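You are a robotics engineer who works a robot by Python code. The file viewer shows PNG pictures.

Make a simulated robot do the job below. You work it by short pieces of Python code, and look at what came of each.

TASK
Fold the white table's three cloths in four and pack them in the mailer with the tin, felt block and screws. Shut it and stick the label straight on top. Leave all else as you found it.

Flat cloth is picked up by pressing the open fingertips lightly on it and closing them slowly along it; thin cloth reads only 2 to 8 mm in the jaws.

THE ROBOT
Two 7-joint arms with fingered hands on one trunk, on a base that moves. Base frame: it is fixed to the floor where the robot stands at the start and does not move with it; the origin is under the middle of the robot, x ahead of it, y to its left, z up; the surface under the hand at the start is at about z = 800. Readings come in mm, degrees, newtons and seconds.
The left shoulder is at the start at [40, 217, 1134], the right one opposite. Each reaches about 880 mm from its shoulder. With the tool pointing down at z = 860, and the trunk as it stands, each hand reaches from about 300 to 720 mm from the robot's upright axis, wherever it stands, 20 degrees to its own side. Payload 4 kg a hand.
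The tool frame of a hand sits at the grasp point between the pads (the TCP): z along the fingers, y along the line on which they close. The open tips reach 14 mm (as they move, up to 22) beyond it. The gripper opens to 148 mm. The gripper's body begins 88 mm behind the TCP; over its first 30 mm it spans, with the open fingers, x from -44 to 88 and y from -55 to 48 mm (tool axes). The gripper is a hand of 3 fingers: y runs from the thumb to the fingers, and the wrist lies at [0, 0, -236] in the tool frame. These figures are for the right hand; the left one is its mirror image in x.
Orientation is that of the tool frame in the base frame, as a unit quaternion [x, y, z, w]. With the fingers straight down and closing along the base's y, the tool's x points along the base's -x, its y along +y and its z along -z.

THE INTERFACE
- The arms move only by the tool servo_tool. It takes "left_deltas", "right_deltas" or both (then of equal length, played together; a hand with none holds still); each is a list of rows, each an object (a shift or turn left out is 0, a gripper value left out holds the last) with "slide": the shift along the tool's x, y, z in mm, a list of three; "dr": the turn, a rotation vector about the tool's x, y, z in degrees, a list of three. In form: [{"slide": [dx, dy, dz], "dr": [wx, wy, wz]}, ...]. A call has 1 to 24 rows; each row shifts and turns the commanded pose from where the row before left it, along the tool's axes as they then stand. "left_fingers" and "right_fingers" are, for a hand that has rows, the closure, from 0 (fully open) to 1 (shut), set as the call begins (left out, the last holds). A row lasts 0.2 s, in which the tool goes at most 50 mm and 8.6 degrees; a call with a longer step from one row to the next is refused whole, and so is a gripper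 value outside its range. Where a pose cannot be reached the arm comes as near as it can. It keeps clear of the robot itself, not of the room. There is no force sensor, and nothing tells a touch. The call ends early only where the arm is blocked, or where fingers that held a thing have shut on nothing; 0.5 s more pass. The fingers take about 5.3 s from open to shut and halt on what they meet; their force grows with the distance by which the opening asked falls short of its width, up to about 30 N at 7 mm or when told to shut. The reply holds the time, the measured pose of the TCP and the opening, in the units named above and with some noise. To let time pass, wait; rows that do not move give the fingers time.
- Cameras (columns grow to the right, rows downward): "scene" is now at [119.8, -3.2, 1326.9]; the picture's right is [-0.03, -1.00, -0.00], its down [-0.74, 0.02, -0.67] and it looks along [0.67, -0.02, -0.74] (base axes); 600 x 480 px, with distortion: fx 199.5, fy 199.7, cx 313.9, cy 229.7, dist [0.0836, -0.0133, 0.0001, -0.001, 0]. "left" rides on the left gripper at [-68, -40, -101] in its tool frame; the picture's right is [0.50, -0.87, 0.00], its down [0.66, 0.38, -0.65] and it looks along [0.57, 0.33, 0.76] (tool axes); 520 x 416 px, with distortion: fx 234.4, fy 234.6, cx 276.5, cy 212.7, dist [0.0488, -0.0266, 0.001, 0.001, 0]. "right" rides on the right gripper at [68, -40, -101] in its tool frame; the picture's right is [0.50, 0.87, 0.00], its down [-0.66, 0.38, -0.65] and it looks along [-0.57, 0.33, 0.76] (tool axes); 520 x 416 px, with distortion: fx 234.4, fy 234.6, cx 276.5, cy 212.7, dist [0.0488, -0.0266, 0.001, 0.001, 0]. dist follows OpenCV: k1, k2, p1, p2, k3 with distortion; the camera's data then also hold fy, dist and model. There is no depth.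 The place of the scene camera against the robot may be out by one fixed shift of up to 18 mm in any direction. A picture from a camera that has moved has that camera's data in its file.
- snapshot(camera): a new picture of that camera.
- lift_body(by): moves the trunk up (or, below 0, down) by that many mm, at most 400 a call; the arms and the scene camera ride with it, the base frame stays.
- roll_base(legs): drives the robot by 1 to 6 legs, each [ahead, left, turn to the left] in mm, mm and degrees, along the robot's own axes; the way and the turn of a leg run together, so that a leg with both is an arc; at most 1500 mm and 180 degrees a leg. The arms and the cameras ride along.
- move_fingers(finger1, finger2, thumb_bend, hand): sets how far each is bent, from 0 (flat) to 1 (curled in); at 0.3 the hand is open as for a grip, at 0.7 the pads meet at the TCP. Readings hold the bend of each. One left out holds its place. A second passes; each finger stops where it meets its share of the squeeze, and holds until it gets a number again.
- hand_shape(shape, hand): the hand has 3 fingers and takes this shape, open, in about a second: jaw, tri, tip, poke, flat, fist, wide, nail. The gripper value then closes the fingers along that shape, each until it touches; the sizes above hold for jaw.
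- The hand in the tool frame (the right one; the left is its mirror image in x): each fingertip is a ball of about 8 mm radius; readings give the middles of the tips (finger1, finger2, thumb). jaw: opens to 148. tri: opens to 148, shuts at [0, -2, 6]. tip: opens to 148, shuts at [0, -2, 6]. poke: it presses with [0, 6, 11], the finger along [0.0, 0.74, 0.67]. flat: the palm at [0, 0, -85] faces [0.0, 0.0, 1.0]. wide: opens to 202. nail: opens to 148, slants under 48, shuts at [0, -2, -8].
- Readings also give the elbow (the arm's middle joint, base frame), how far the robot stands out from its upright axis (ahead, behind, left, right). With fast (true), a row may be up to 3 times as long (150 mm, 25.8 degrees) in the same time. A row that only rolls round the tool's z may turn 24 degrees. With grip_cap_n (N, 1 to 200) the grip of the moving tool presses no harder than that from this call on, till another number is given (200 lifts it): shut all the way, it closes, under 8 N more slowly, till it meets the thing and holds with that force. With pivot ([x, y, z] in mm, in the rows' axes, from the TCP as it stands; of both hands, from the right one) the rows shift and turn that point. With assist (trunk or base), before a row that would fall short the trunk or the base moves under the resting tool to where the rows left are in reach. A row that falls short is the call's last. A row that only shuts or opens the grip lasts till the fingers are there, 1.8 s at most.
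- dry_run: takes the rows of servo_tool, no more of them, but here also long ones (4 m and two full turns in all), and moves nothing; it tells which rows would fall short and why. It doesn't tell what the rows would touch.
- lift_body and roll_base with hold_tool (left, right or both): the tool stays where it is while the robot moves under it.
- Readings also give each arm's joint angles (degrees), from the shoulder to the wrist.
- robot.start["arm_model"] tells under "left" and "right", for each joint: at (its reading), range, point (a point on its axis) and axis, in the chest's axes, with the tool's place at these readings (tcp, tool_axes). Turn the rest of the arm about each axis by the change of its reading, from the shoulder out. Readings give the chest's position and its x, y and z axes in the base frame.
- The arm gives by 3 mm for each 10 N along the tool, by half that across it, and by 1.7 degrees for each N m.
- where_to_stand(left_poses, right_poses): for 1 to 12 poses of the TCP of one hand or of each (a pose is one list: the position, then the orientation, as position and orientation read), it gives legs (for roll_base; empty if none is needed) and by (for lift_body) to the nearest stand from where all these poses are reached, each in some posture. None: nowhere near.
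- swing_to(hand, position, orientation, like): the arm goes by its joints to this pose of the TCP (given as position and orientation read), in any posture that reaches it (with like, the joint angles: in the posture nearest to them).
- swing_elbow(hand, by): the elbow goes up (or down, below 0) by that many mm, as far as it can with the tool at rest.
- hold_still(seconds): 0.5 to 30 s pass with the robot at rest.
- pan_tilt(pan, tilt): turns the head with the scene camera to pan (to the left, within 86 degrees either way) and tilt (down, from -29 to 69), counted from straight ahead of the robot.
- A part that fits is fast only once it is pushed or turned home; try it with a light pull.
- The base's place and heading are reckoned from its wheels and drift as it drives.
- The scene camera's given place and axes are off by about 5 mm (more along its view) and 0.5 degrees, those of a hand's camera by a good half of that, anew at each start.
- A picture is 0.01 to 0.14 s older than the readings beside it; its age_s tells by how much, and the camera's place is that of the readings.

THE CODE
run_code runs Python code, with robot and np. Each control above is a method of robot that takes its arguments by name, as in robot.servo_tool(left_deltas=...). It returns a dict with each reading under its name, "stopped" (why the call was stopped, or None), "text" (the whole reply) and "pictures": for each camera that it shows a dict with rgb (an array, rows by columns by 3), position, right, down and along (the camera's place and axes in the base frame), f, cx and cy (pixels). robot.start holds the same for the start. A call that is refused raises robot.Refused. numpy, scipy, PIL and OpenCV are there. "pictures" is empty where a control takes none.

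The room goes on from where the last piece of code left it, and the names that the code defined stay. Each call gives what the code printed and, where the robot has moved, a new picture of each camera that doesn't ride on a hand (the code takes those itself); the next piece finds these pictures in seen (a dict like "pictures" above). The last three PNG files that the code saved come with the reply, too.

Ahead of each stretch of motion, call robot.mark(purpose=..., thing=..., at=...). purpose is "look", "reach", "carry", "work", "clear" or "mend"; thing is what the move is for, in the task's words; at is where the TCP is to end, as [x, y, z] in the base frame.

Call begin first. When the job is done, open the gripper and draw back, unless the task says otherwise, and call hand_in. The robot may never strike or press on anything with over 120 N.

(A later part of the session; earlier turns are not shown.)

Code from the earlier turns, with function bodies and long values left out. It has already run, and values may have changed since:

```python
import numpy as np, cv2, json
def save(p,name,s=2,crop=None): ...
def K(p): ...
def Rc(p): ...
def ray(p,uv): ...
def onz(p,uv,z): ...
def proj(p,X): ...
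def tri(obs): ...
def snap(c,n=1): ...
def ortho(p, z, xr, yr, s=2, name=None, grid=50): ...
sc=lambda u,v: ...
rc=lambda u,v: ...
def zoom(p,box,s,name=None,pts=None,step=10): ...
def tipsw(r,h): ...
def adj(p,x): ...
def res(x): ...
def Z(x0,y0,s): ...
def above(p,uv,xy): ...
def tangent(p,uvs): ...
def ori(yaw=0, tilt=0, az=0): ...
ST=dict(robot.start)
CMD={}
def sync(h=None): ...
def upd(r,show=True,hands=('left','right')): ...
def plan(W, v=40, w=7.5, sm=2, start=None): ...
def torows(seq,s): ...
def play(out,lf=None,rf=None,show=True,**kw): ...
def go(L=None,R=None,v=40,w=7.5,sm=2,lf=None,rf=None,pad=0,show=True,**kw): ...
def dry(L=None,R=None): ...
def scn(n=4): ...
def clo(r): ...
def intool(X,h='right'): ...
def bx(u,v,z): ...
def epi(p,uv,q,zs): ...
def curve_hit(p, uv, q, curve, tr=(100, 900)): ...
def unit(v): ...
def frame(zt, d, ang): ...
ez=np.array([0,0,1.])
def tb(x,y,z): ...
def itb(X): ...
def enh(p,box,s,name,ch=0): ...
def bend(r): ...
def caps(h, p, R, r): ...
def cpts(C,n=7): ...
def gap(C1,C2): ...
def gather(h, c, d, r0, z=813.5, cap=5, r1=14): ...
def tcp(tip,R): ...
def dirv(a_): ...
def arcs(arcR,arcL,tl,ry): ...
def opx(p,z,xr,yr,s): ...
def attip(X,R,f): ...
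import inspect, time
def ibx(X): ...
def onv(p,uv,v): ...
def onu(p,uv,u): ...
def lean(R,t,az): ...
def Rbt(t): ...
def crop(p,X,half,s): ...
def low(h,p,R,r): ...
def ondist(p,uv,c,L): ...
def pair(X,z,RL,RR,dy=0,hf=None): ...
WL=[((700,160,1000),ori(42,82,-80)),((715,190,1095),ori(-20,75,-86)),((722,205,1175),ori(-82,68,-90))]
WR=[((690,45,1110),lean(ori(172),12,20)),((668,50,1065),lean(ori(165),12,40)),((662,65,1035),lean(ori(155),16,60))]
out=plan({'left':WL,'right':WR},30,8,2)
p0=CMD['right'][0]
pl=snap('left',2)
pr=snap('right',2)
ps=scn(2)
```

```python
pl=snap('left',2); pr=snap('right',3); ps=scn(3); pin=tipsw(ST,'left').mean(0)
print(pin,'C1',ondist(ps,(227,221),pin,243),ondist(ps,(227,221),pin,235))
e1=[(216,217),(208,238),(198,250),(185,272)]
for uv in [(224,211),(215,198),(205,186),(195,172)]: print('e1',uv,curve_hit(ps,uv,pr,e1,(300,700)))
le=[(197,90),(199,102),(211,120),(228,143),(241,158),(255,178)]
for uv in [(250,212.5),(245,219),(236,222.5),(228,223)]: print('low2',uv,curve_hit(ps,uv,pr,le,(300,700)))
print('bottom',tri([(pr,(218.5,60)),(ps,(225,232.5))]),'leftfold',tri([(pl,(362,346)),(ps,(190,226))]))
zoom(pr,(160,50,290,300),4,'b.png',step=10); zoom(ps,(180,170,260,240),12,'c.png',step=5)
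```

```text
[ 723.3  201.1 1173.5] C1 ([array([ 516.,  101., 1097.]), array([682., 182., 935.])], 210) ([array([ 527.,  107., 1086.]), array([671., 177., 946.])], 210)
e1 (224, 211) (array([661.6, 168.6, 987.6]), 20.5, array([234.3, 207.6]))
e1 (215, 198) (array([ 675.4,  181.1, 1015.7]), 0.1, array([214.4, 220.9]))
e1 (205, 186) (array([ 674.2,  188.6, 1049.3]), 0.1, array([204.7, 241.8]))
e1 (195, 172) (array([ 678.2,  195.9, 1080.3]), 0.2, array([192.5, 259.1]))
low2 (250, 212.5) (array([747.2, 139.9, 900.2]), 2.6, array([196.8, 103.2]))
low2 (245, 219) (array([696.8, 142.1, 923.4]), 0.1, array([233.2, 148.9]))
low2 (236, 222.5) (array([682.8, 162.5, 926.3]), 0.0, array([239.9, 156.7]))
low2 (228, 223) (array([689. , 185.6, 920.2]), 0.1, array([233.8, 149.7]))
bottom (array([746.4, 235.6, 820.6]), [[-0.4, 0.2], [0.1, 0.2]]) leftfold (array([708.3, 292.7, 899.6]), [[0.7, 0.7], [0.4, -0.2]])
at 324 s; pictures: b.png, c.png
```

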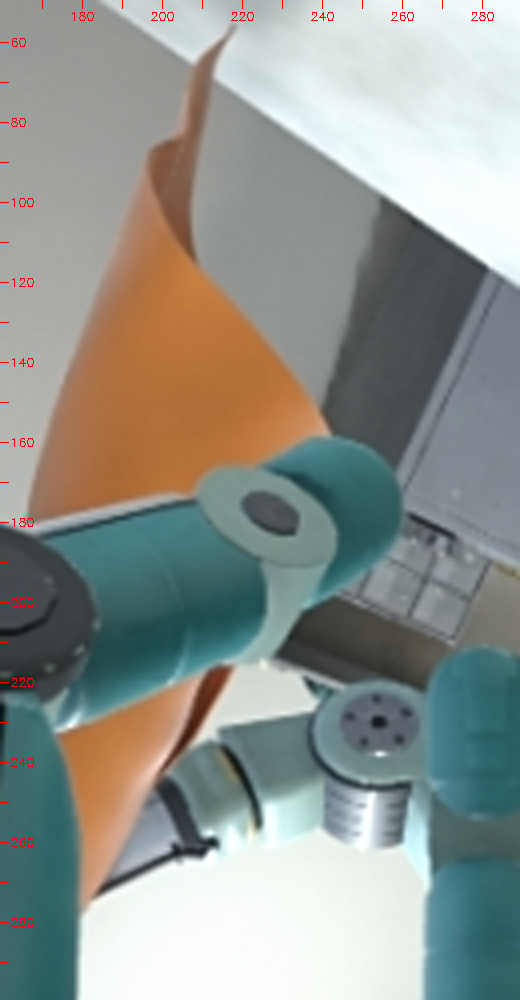

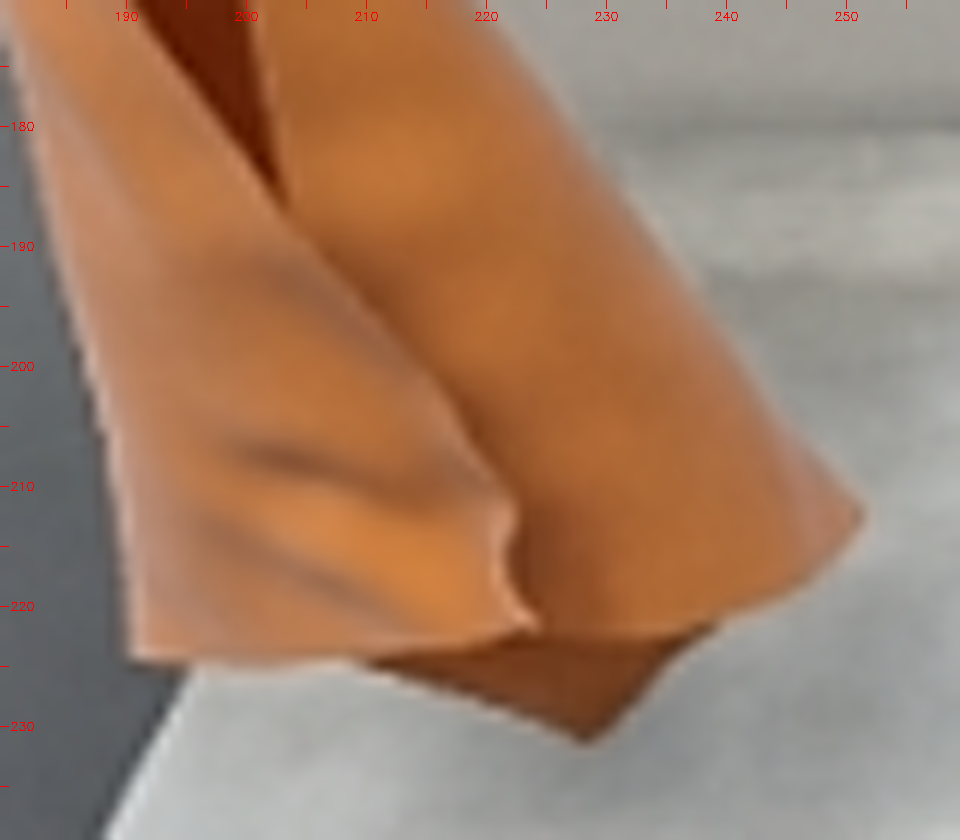

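```python
WL=[((724,205,1178),ori(-45,68,-90))]; WR=[((650,65,965),ori(82,62,80))]
r_=dry(L=WL,R=WR)
if 'every row is in reach' in r_['text']:
    go(L=WL,R=WR,v=14,w=4,sm=4,pad=2)
```

```text
every row is in reach
left fingertips at the last pose, as now bent (base frame): [[731.0, 201.0, 1177.0], [725.0, 204.0, 1169.0], [718.0, 199.0, 1180.0]]
right fingertips at the last pose, as now bent (base frame): [[638.0, 63.0, 947.0], [640.0, 81.0, 981.0], [671.0, 67.0, 965.0]]
t=328.0 left p=[722.0, 208.5, 1179.1] err=[-2.   3.5  1.1] ang=0.9 w=0.0 bend=[0.69, 0.69, 0.7] q=[76.2, 51.7, -35.0, 77.7, -86.0, 110.4, -127.6] el=[494.0, 466.0, 1100.0]
t=328.0 right p=[649.2, 65.5, 967.0] err=[-0.8  0.5  2. ] ang=0.2 w=26.6 bend=[0.62, 0.62, 0.63] q=[102.4, 26.2, -117.3, 112.6, -79.9, 4.6, 77.4] el=[533.0, -384.0, 1194.0]
at 328 s; pictures: scene
```

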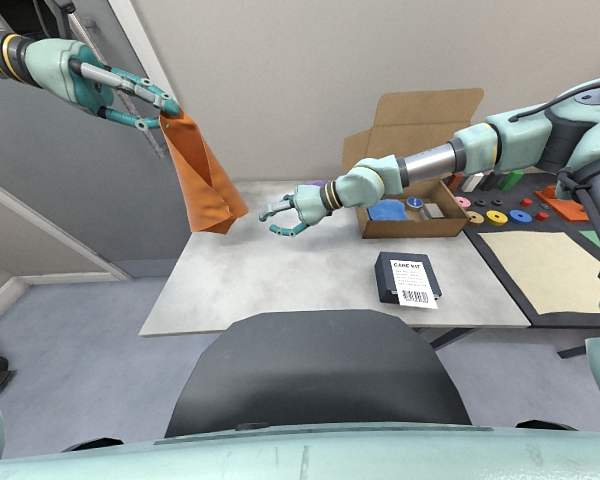

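```python
pl=snap('left',2); pr=snap('right',2); ps=scn(2)
zoom(pl,(160,60,440,380),3,'a.png',step=20); zoom(pr,(100,30,380,400),2.6,'b.png',step=20); zoom(ps,(160,90,300,260),6,'c.png',step=10)
```

```text
at 328 s; pictures: a.png, b.png, c.png
```

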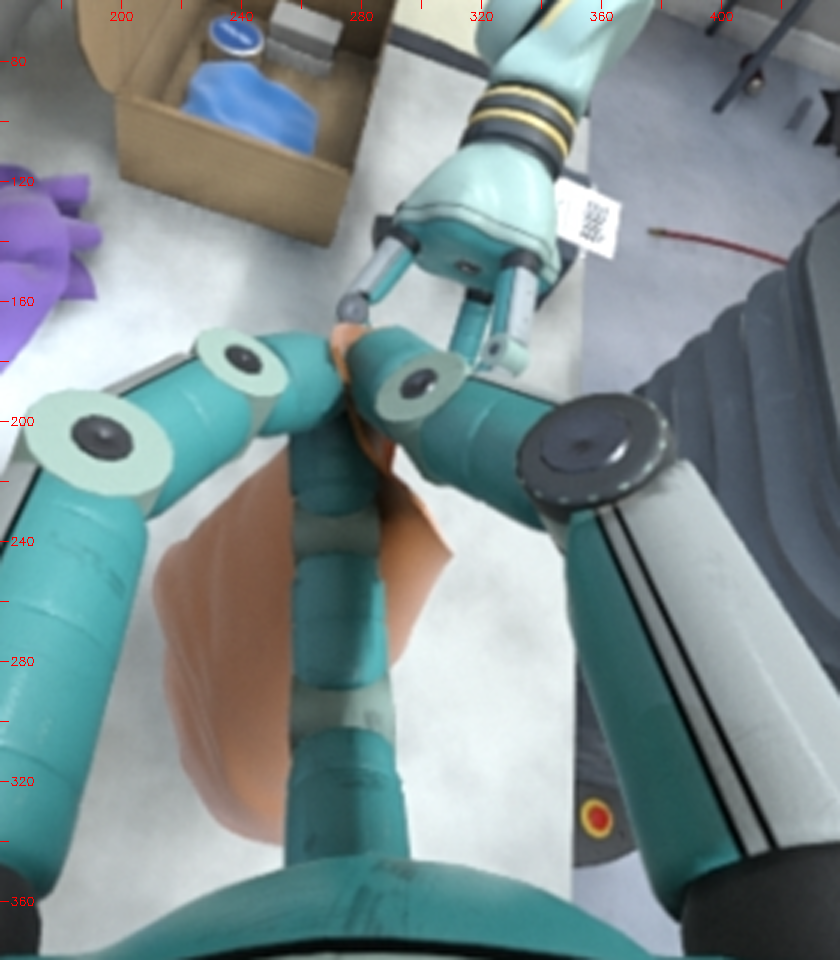

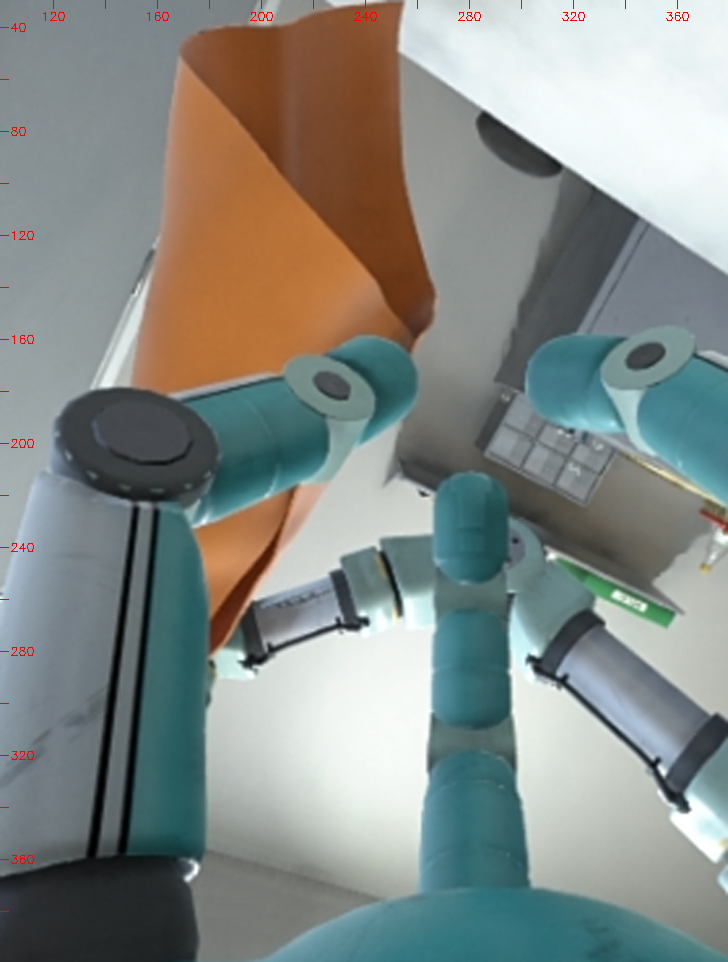

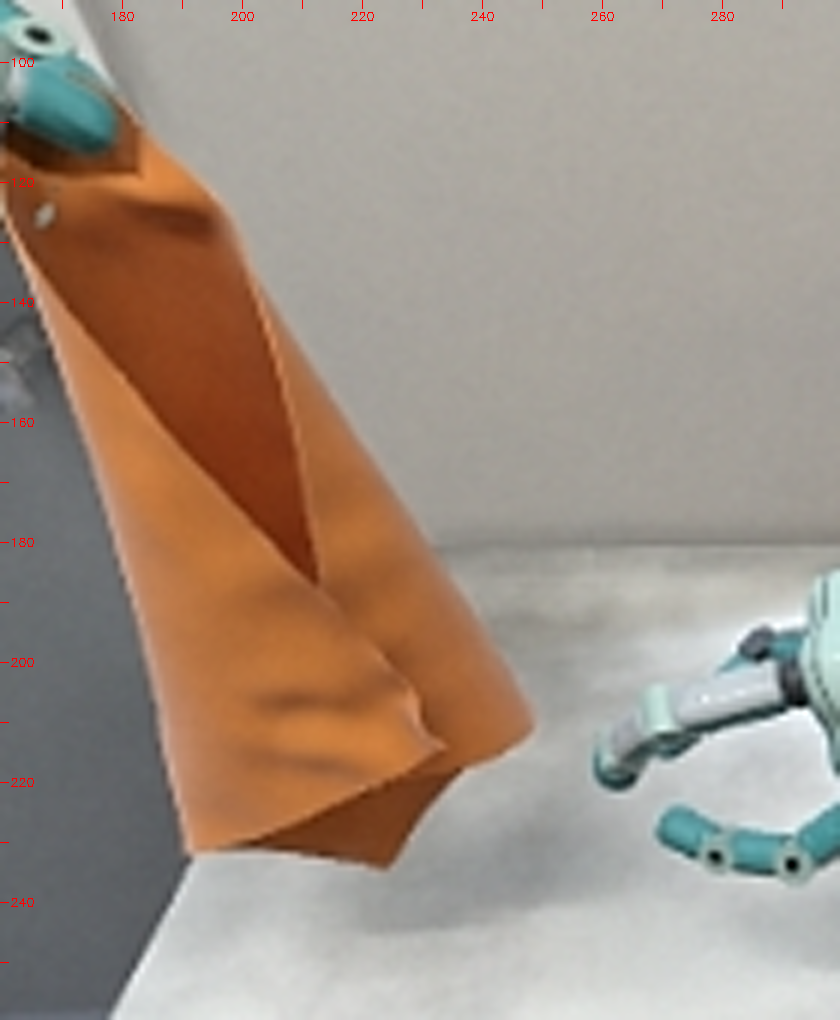

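```python
pr=snap('right',3); ps=scn(3); pl=snap('left',2); pin=tipsw(ST,'left').mean(0)
zoom(pr,(160,110,290,300),5,'b.png',step=10); zoom(ps,(180,160,260,240),12,'c.png',step=5); zoom(pl,(260,190,330,300),8,'a.png',step=10)
print(pr['position'])
```

```text
[669.8 -61.2 954.5]
at 328 s; pictures: b.png, c.png, a.png
```

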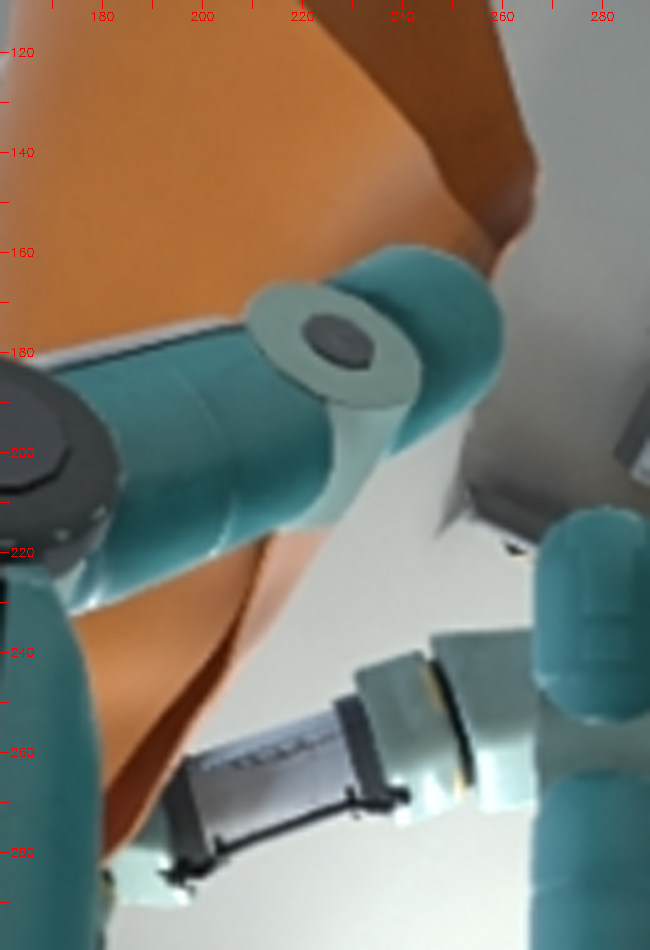

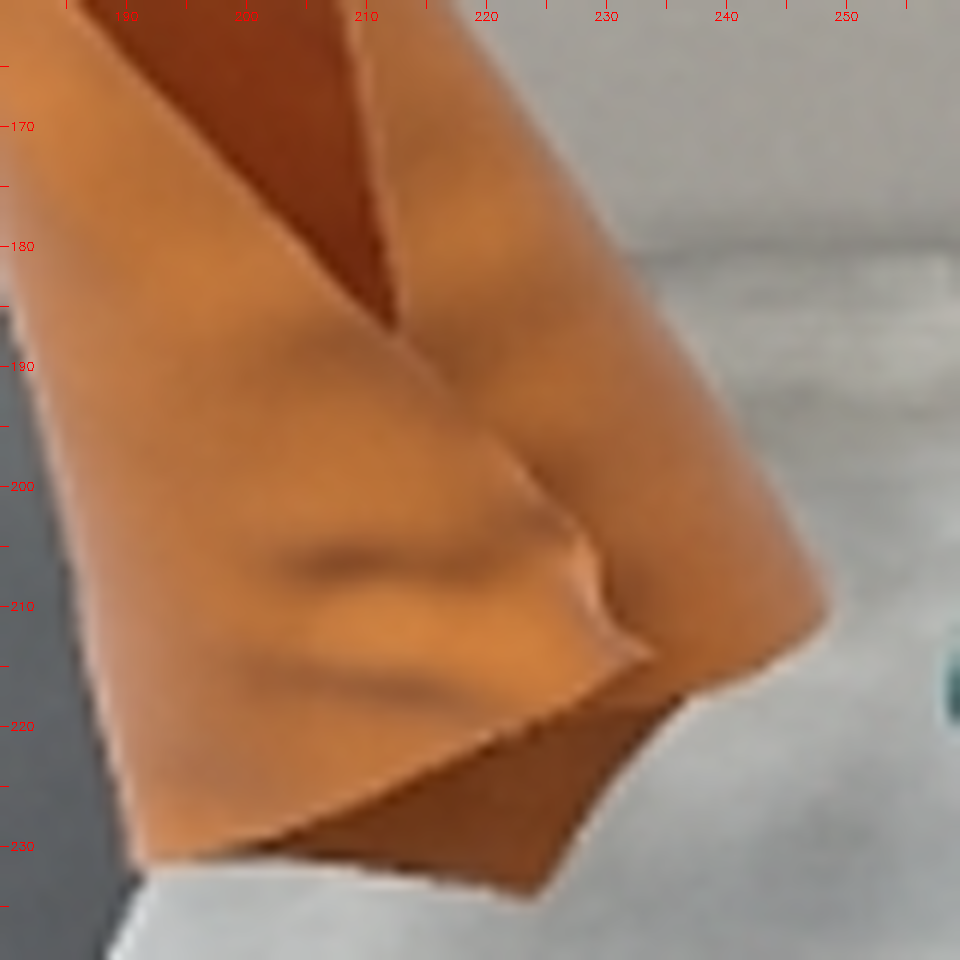

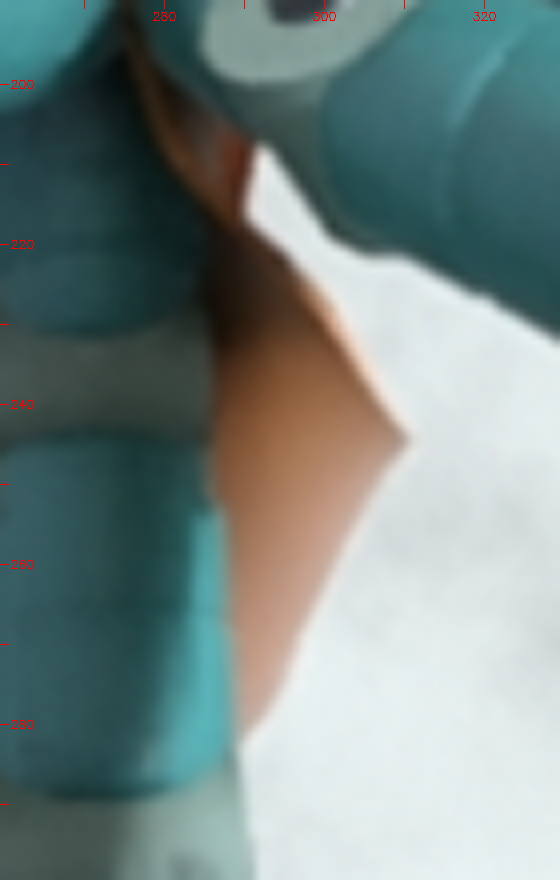

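```python
e1=[(232,185),(222,200),(214,217),(210,231),(205,243),(197,257),(190,270),(183,283)]
for uv in [(234,214),(229,208),(227,203),(220,195),(213,187.5),(205,180),(195,169.5),(186,160)]:
    r_=curve_hit(ps,uv,pr,e1,(300,700)); print('e1',uv,r_,np.linalg.norm(r_[0]-pin).round(), ondist(ps,uv,pin,243)[0][1] if uv==(234,214) else '')
e2=[(213,217),(210,228),(204,239),(193,252),(180,268)]
for uv in [(213,187.5),(211,175),(208.5,162)]: print('e2',uv,curve_hit(ps,uv,pr,e2,(300,700)))
le=[(169,50),(190,75),(210,100),(230,122),(244,138),(249,150),(258,160)]
for uv in [(248.5,210),(244,215),(237,217.5),(231,218)]: print('low2',uv,curve_hit(ps,uv,pr,le,(300,700)))
print('leftfold',tri([(pr,(267,145)),(ps,(191.5,231.5))]))
```

```text
e1 (234, 214) (array([668.8, 152.9, 970.2]), 13.0, array([244.2, 180.4])) 218.0 [708. 169. 935.]
e1 (229, 208) (array([677.4, 162.1, 982.7]), 0.1, array([230.2, 187.5])) 202.0 
e1 (227, 203) (array([679. , 162.4, 997.1]), 0.1, array([222. , 200.2])) 188.0 
e1 (220, 195) (array([ 677.9,  169.3, 1021.9]), 0.2, array([212.8, 221.9])) 163.0 
e1 (213, 187.5) (array([ 676. ,  175.5, 1044. ]), 0.1, array([206.1, 240.1])) 142.0 
e1 (205, 180) (array([ 676.6,  184.3, 1062.8]), 0.1, array([199.5, 252.4])) 123.0 
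e1 (195, 169.5) (array([ 677.3,  193.3, 1086.8]), 0.1, array([191.3, 267.6])) 100.0 
e1 (186, 160) (array([ 678.2,  200.7, 1106.5]), 0.1, array([185. , 279.1])) 82.0 
e2 (213, 187.5) (array([ 678.3,  176.6, 1042.4]), 0.1, array([204.9, 237.4]))
e2 (211, 175) (array([ 684.1,  171.8, 1069.3]), 0.1, array([187. , 259.4]))
e2 (208.5, 162) (array([ 694.7,  170. , 1092.3]), 15.2, array([166.7, 275.5]))
low2 (248.5, 210) (array([739.6, 139.5, 917.6]), 0.0, array([189.3,  74.1]))
low2 (244, 215) (array([705.8, 144.3, 930.6]), 0.1, array([224.3, 115.6]))
low2 (237, 217.5) (array([694.2, 159.9, 933.9]), 0.1, array([236.8, 129.6]))
low2 (231, 218) (array([694.6, 175.4, 933. ]), 0.1, array([237.8, 130.9]))
leftfold (array([663.2, 267.2, 923. ]), [[-0.9, 0.3], [0.1, 0.5]])
at 328 s; pictures: none, as the robot has not moved
```

```python
WL=[((724,205,1172),ori(-52,40,-85))]
r_=dry(L=WL)
if 'every row is in reach' in r_['text']:
    go(L=WL,v=14,w=3.5,sm=4,pad=2)
```

```text
every row is in reach
left fingertips at the last pose, as now bent (base frame): [[731.0, 203.0, 1169.0], [726.0, 210.0, 1162.0], [718.0, 200.0, 1169.0]]
t=331.5 left p=[722.1, 208.8, 1172.8] err=[-1.9  3.8  0.8] ang=1.0 w=0.0 bend=[0.69, 0.7, 0.7] q=[96.6, 49.8, -55.5, 79.1, -106.2, 124.5, -137.7] el=[506.0, 453.0, 1180.0]
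at 332 s; pictures: scene
```

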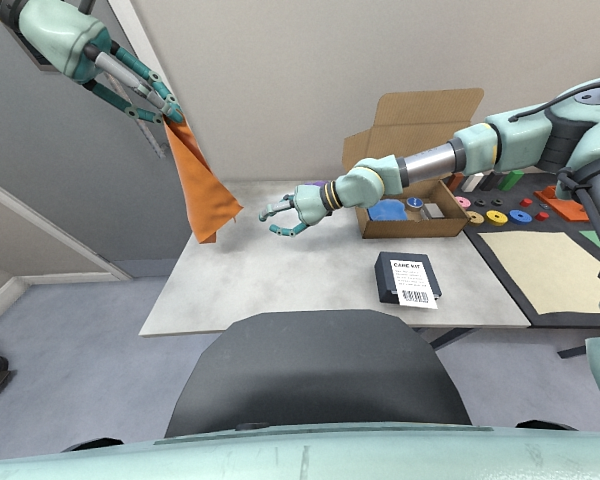

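```python
pl=snap('left',2); pr=snap('right',2); ps=scn(2)
zoom(pl,(160,60,440,380),3,'a.png',step=20); zoom(pr,(100,30,380,400),2.6,'b.png',step=20); zoom(ps,(160,90,300,260),6,'c.png',step=10)
```

```text
at 332 s; pictures: a.png, b.png, c.png
```

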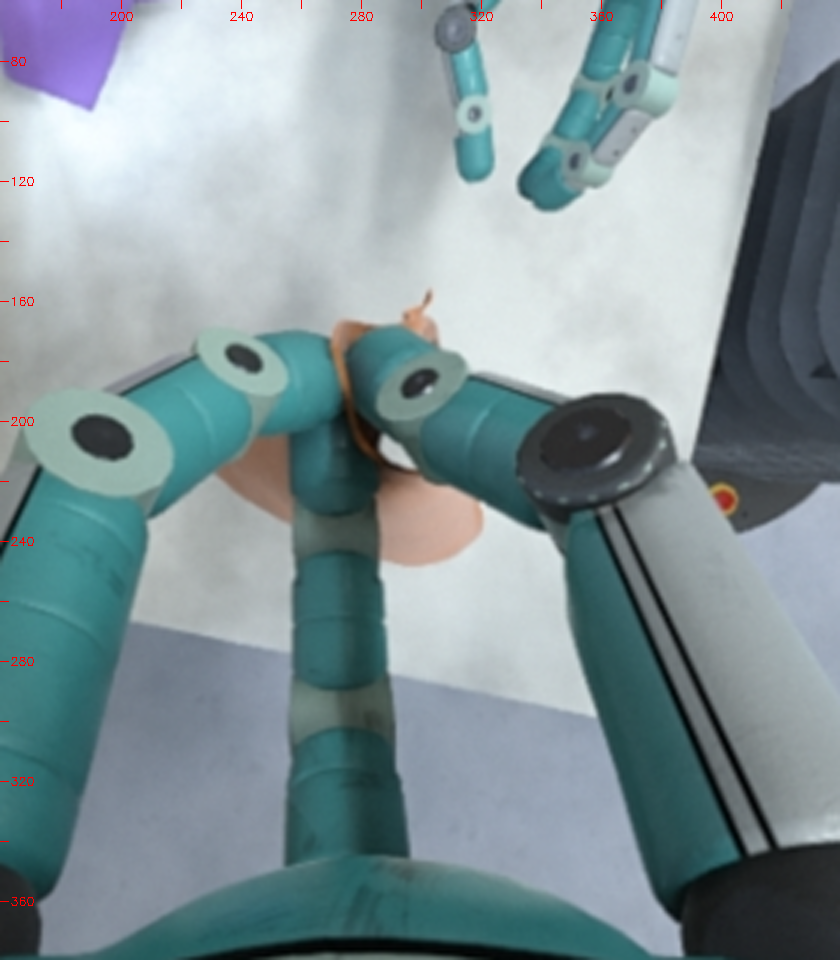

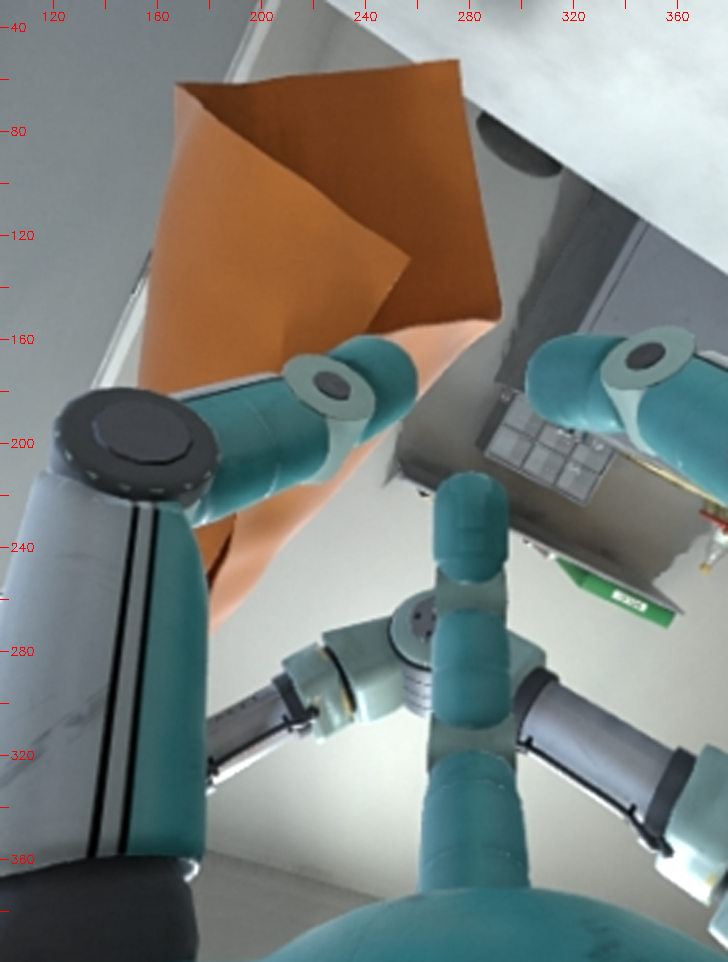

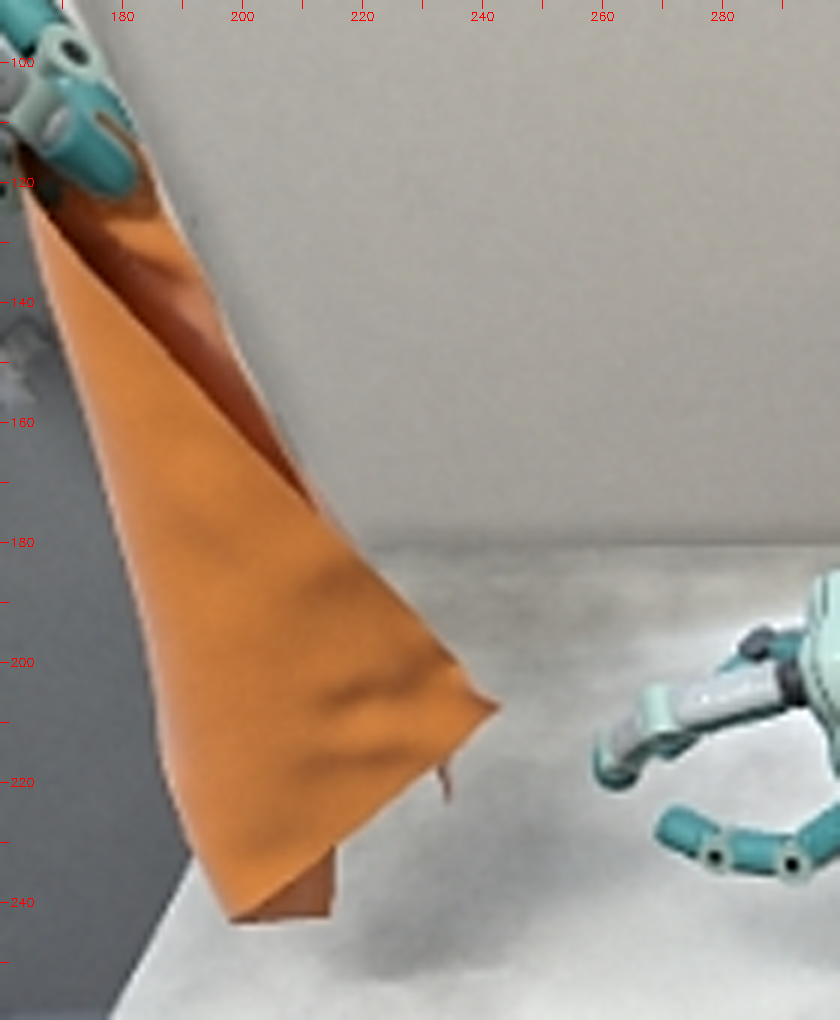

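```python
pl=snap('left',3); pr=snap('right',3); ps=scn(3); pin=tipsw(ST,'left').mean(0)
zoom(pl,(280,140,330,200),12,'a.png',step=5); zoom(ps,(205,170,260,235),14,'c.png',step=5); zoom(pr,(160,50,300,290),4,'b.png',step=10)
C1,e_=tri([(pl,(303,156)),(ps,(243,207.5))]); print('C1',C1,e_,np.linalg.norm(C1-pin),proj(pr,C1[None]))
C2,e_=tri([(pr,(257,128)),(ps,(234,223))]); print('C2',C2,e_,np.linalg.norm(C2-pin))
print('nearfold',tri([(pr,(292,152)),(ps,(198,243))]))
le=[(292,152),(265,154),(242,157),(225,162)]
for uv in [(215,231),(225,222),(233,216),(239,211)]: print('low1',uv,curve_hit(ps,uv,pr,le,(300,700)))
```

```text
C1 [686.4 132.4 974.4] [[0.1, 0.4], [0.2, -0.1]] 209.16051829187307 [[221.2 176.6]]
C2 [681.  167.7 924.5] [[-2.1, 0.7], [0.1, 0.8]] 249.01164159817995
nearfold (array([630.7, 245.9, 916.6]), [[-0.1, 0.0], [0.0, 0.0]])
low1 (215, 231) (array([652.5, 206.4, 932. ]), 0.2, array([274.3, 153.3]))
low1 (225, 222) (array([669.4, 182. , 944.4]), 0.1, array([256. , 155.3]))
low1 (233, 216) (array([680.4, 162. , 953. ]), 0.1, array([241.5, 157.1]))
low1 (239, 211) (array([688.3, 146.2, 961.6]), 0.1, array([227.8, 161.2]))
at 332 s; pictures: a.png, c.png, b.png
```

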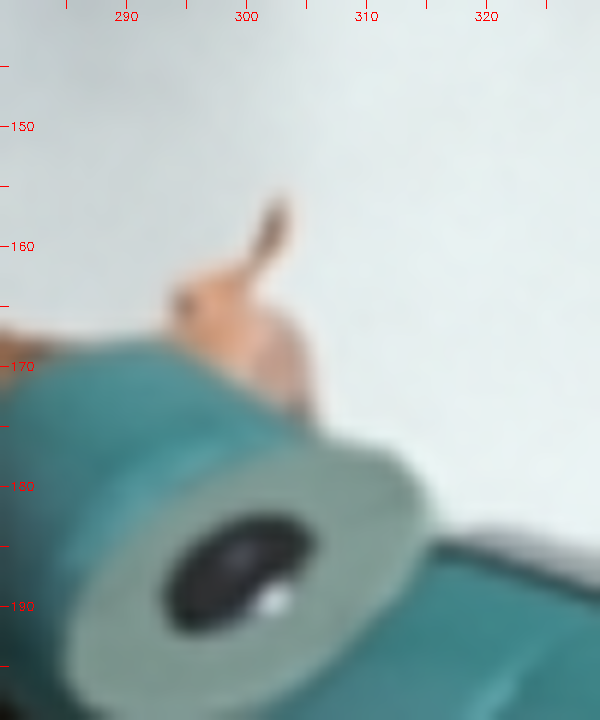

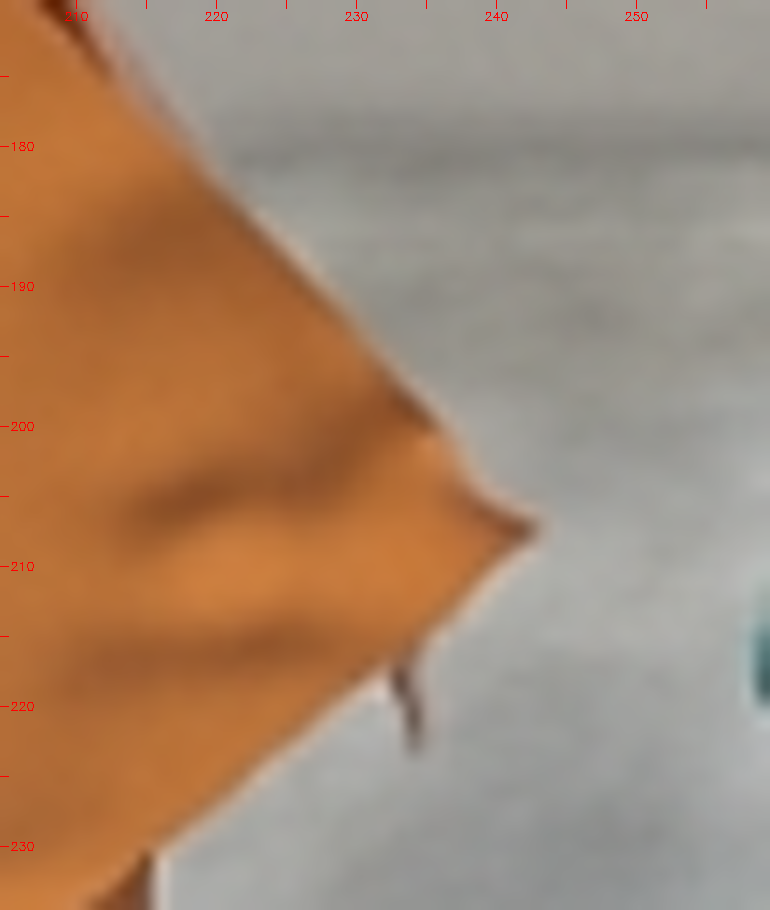

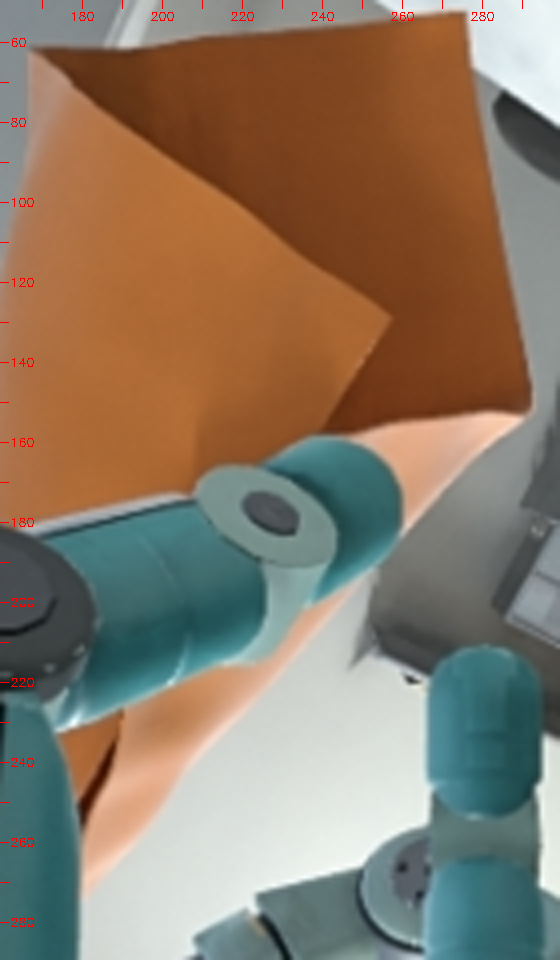

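```python
Rr=ori(97,57,97); zt=Rr.apply(ez); off=np.array([1.3,-0.8,-2.2])
G=np.array([685,149,976.])
W=[(tcp(G-50*zt,Rr)+off,Rr),(tcp(G-24*zt,Rr)+off,Rr)]
r_=dry(R=W+[(tcp(G,Rr)+off,Rr)])
if 'every row is in reach' in r_['text']:
    go(R=W,v=[18,10],w=5,sm=2)
    pl=snap('left',3); pr=snap('right',3); ps=scn(3); print(tipsw(ST,'right'))
    zoom(pr,(200,100,360,280),5,'a.png',step=10); zoom(ps,(205,170,280,235),12,'c.png',step=5); zoom(pl,(270,120,340,200),10,'b.png',step=5)
```

```text
every row is in reach
right fingertips at the last pose, as now bent (base frame): [[675.0, 137.0, 960.0], [673.0, 157.0, 992.0], [707.0, 151.0, 976.0]]
t=334.6 right p=[687.8, 123.5, 993.0] err=[-1.6  0.3  2.9] ang=0.3 w=26.6 bend=[0.62, 0.62, 0.63] q=[89.1, 14.9, -91.2, 84.1, -64.0, 50.2, 26.4] el=[563.0, -314.0, 1133.0]
[[ 677.6  117.   973.9]
 [ 674.9  138.  1005.6]
 [ 709.1  132.   990. ]]
at 335 s; pictures: scene, a.png, c.png, b.png
```

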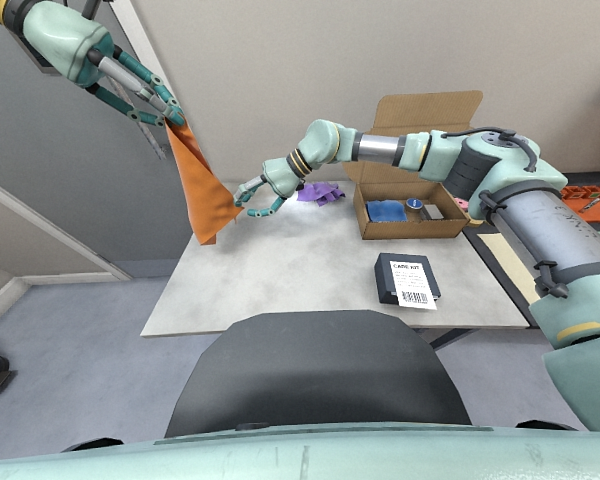

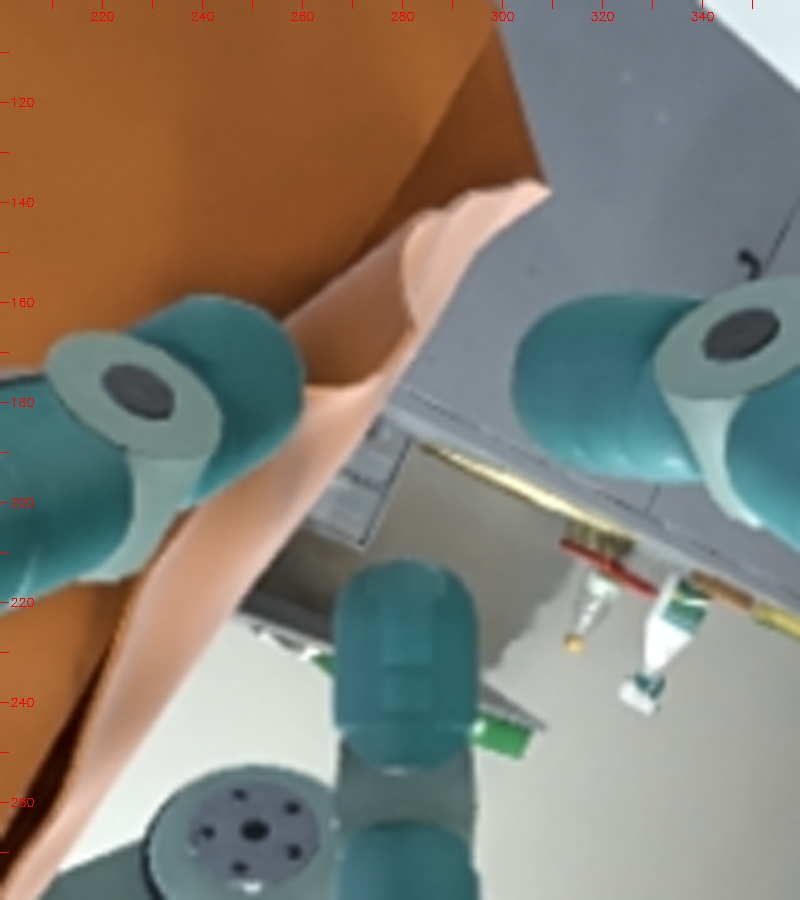

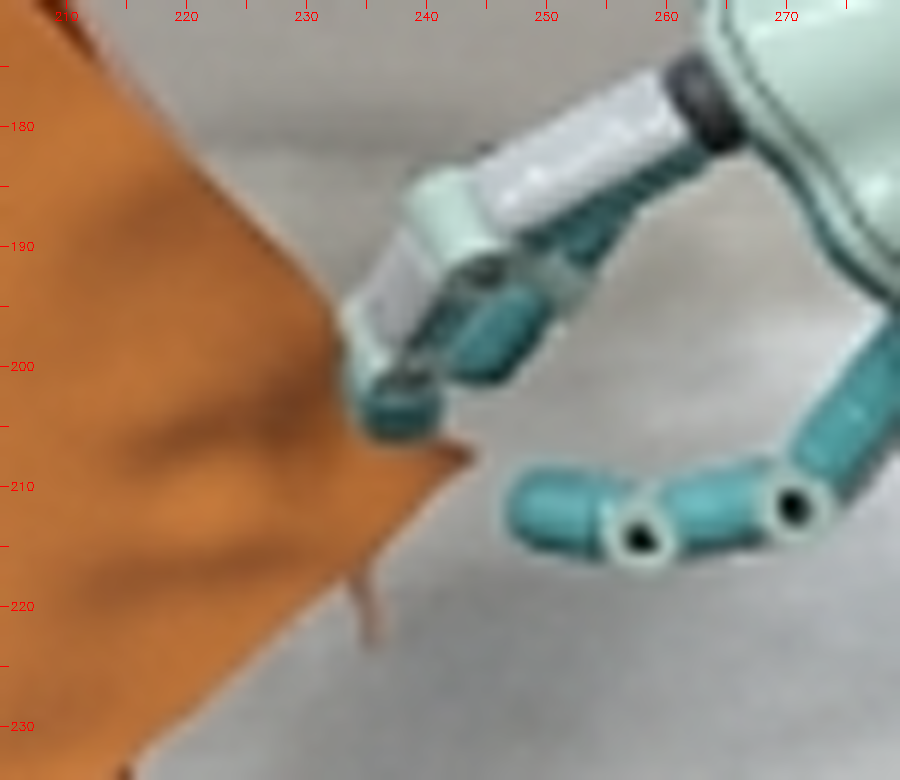

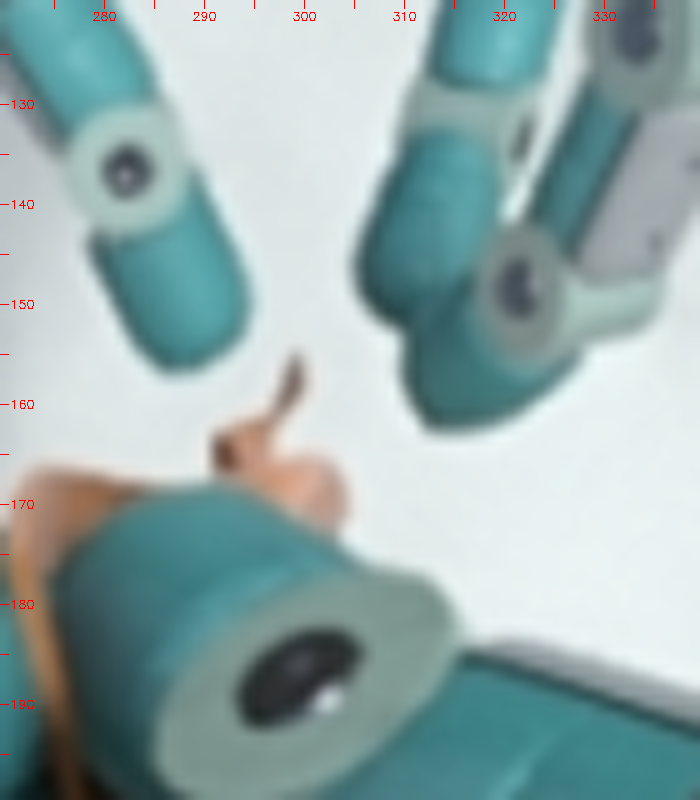

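```python
C1,e_=tri([(pr,(282,165)),(pl,(299.3,155)),(ps,(244,207.5))]); print(C1,e_)
G=C1+np.array([2.5,16.5,0])
go(R=[(tcp(G-14*zt+np.array([3,0,-3]),Rr)+off,Rr),(tcp(G,Rr)+off,Rr)],v=7,sm=1)
p1=snap('right',1)
go(R=[(None,None)],sm=0,rf=1.0,grip_cap_n=8)
pr=snap('right',3); ps=scn(3); print(ST['right_fingertips'])
zoom(p1,(200,100,360,280),5,'a.png',step=10); zoom(pr,(200,100,360,280),5,'b.png',step=10); zoom(ps,(205,170,280,235),12,'c.png',step=5)
```

```text
[691.2 131.5 973.3] [[-2.8, 0.8], [0.4, 0.5], [0.6, 0.4]]
t=336.1 right p=[694.0, 142.7, 976.7] err=[-1.6  0.5  2.3] ang=0.2 w=26.6 bend=[0.62, 0.62, 0.63] q=[87.4, 11.6, -91.5, 80.3, -64.3, 49.8, 25.1] el=[568.0, -293.0, 1121.0]
t=337.9 right p=[694.1, 142.3, 976.9] err=[-1.5  0.1  2.5] ang=0.2 w=0.0 bend=[0.69, 0.68, 0.7] q=[87.4, 11.7, -91.5, 80.3, -64.3, 49.8, 25.2] el=[568.0, -294.0, 1122.0]
[[6.0, 4.5, 7.5], [-9.4, 4.8, 7.6], [-0.6, -6.9, 8.5]]
at 338 s; pictures: scene, a.png, b.png, c.png
```

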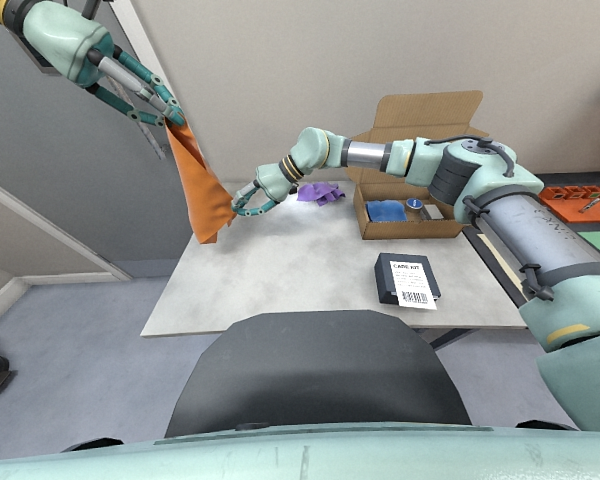

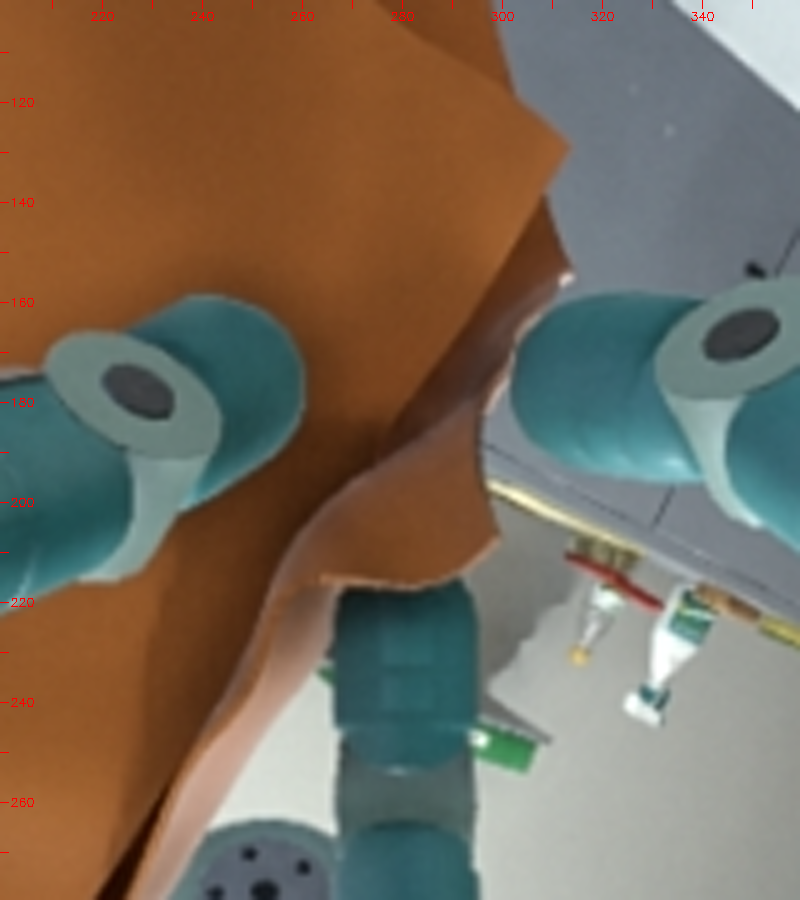

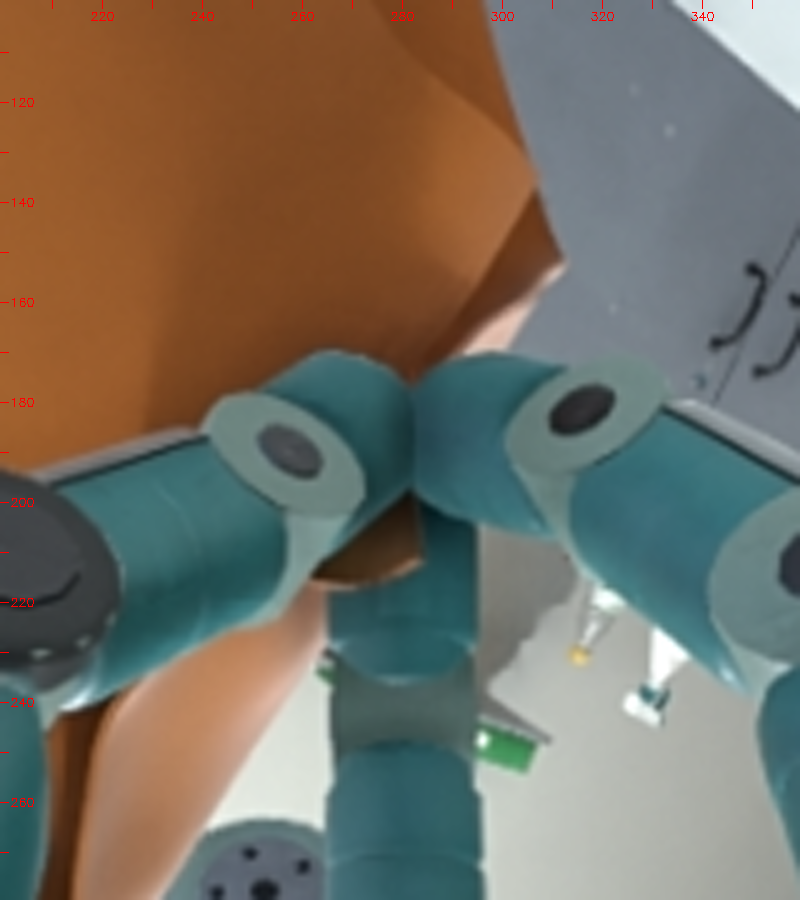

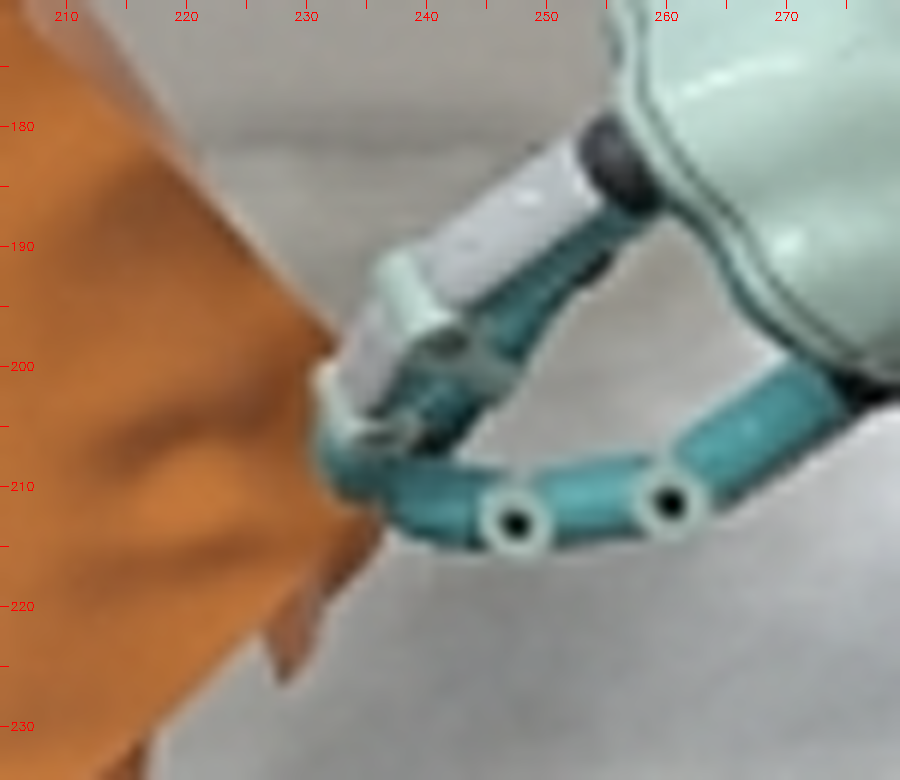

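```python
WL=[((742,204,1145),ori(-2,30,-60)),((765,202,1108),ori(50,18,-20)),((784,205,1075),lean(ori(102,10,0),10,90))]
WR=[((690,90,1000),ori(96,42,90)),((722,25,1040),ori(95,24,68)),((767,-30,1075),ori(94,11,5))]
r_=dry(L=WL,R=WR)
for (a_,Ra),(b_,Rb_) in zip(WL,WR): print(np.linalg.norm(np.array(a_)+Ra.apply([0,0,6])-np.array(b_)-Rb_.apply([0,0,6])).round())
if 'every row is in reach' in r_['text']:
    robot.mark(purpose='work',thing='orange cloth',at=[767,-30,1075])
    go(L=WL,R=WR,v=30,w=7.8,sm=2,pad=0)
    pl=snap('left',2); pr=snap('right',2); ps=scn(2); print(ST['left_fingertips'],ST['right_fingertips'])
    zoom(pl,(130,30,430,330),3,'a.png',step=20); zoom(pr,(130,30,430,330),3,'b.png',step=20); zoom(ps,(190,120,330,240),7,'c.png',step=10)
```

```text
every row is in reach
left fingertips at the last pose, as now bent (base frame): [[776.0, 214.0, 1068.0], [777.0, 203.0, 1067.0], [789.0, 210.0, 1069.0]]
right fingertips at the last pose, as now bent (base frame): [[763.0, -36.0, 1069.0], [761.0, -21.0, 1069.0], [774.0, -29.0, 1071.0]]
188.0
192.0
237.0
t=343.1 left p=[782.1, 208.3, 1075.8] err=[-1.9  3.3  0.8] ang=0.9 w=0.0 bend=[0.7, 0.69, 0.7] q=[107.6, 34.1, -87.7, 81.9, -140.4, 133.1, 12.8] el=[553.0, 366.0, 1236.0]
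t=343.1 right p=[765.3, -29.1, 1078.1] err=[-1.7  0.9  3.1] ang=0.2 w=0.0 bend=[0.69, 0.68, 0.7] q=[124.9, 1.7, -119.9, 68.2, -80.4, 87.2, 21.7] el=[517.0, -231.0, 1335.0]
[[-5.2, 5.0, 6.4], [5.7, 5.8, 7.0], [-0.4, -7.0, 8.5]] [[6.0, 4.5, 7.5], [-9.4, 4.8, 7.6], [-0.6, -6.9, 8.5]]
at 343 s; pictures: scene, a.png, b.png, c.png
```

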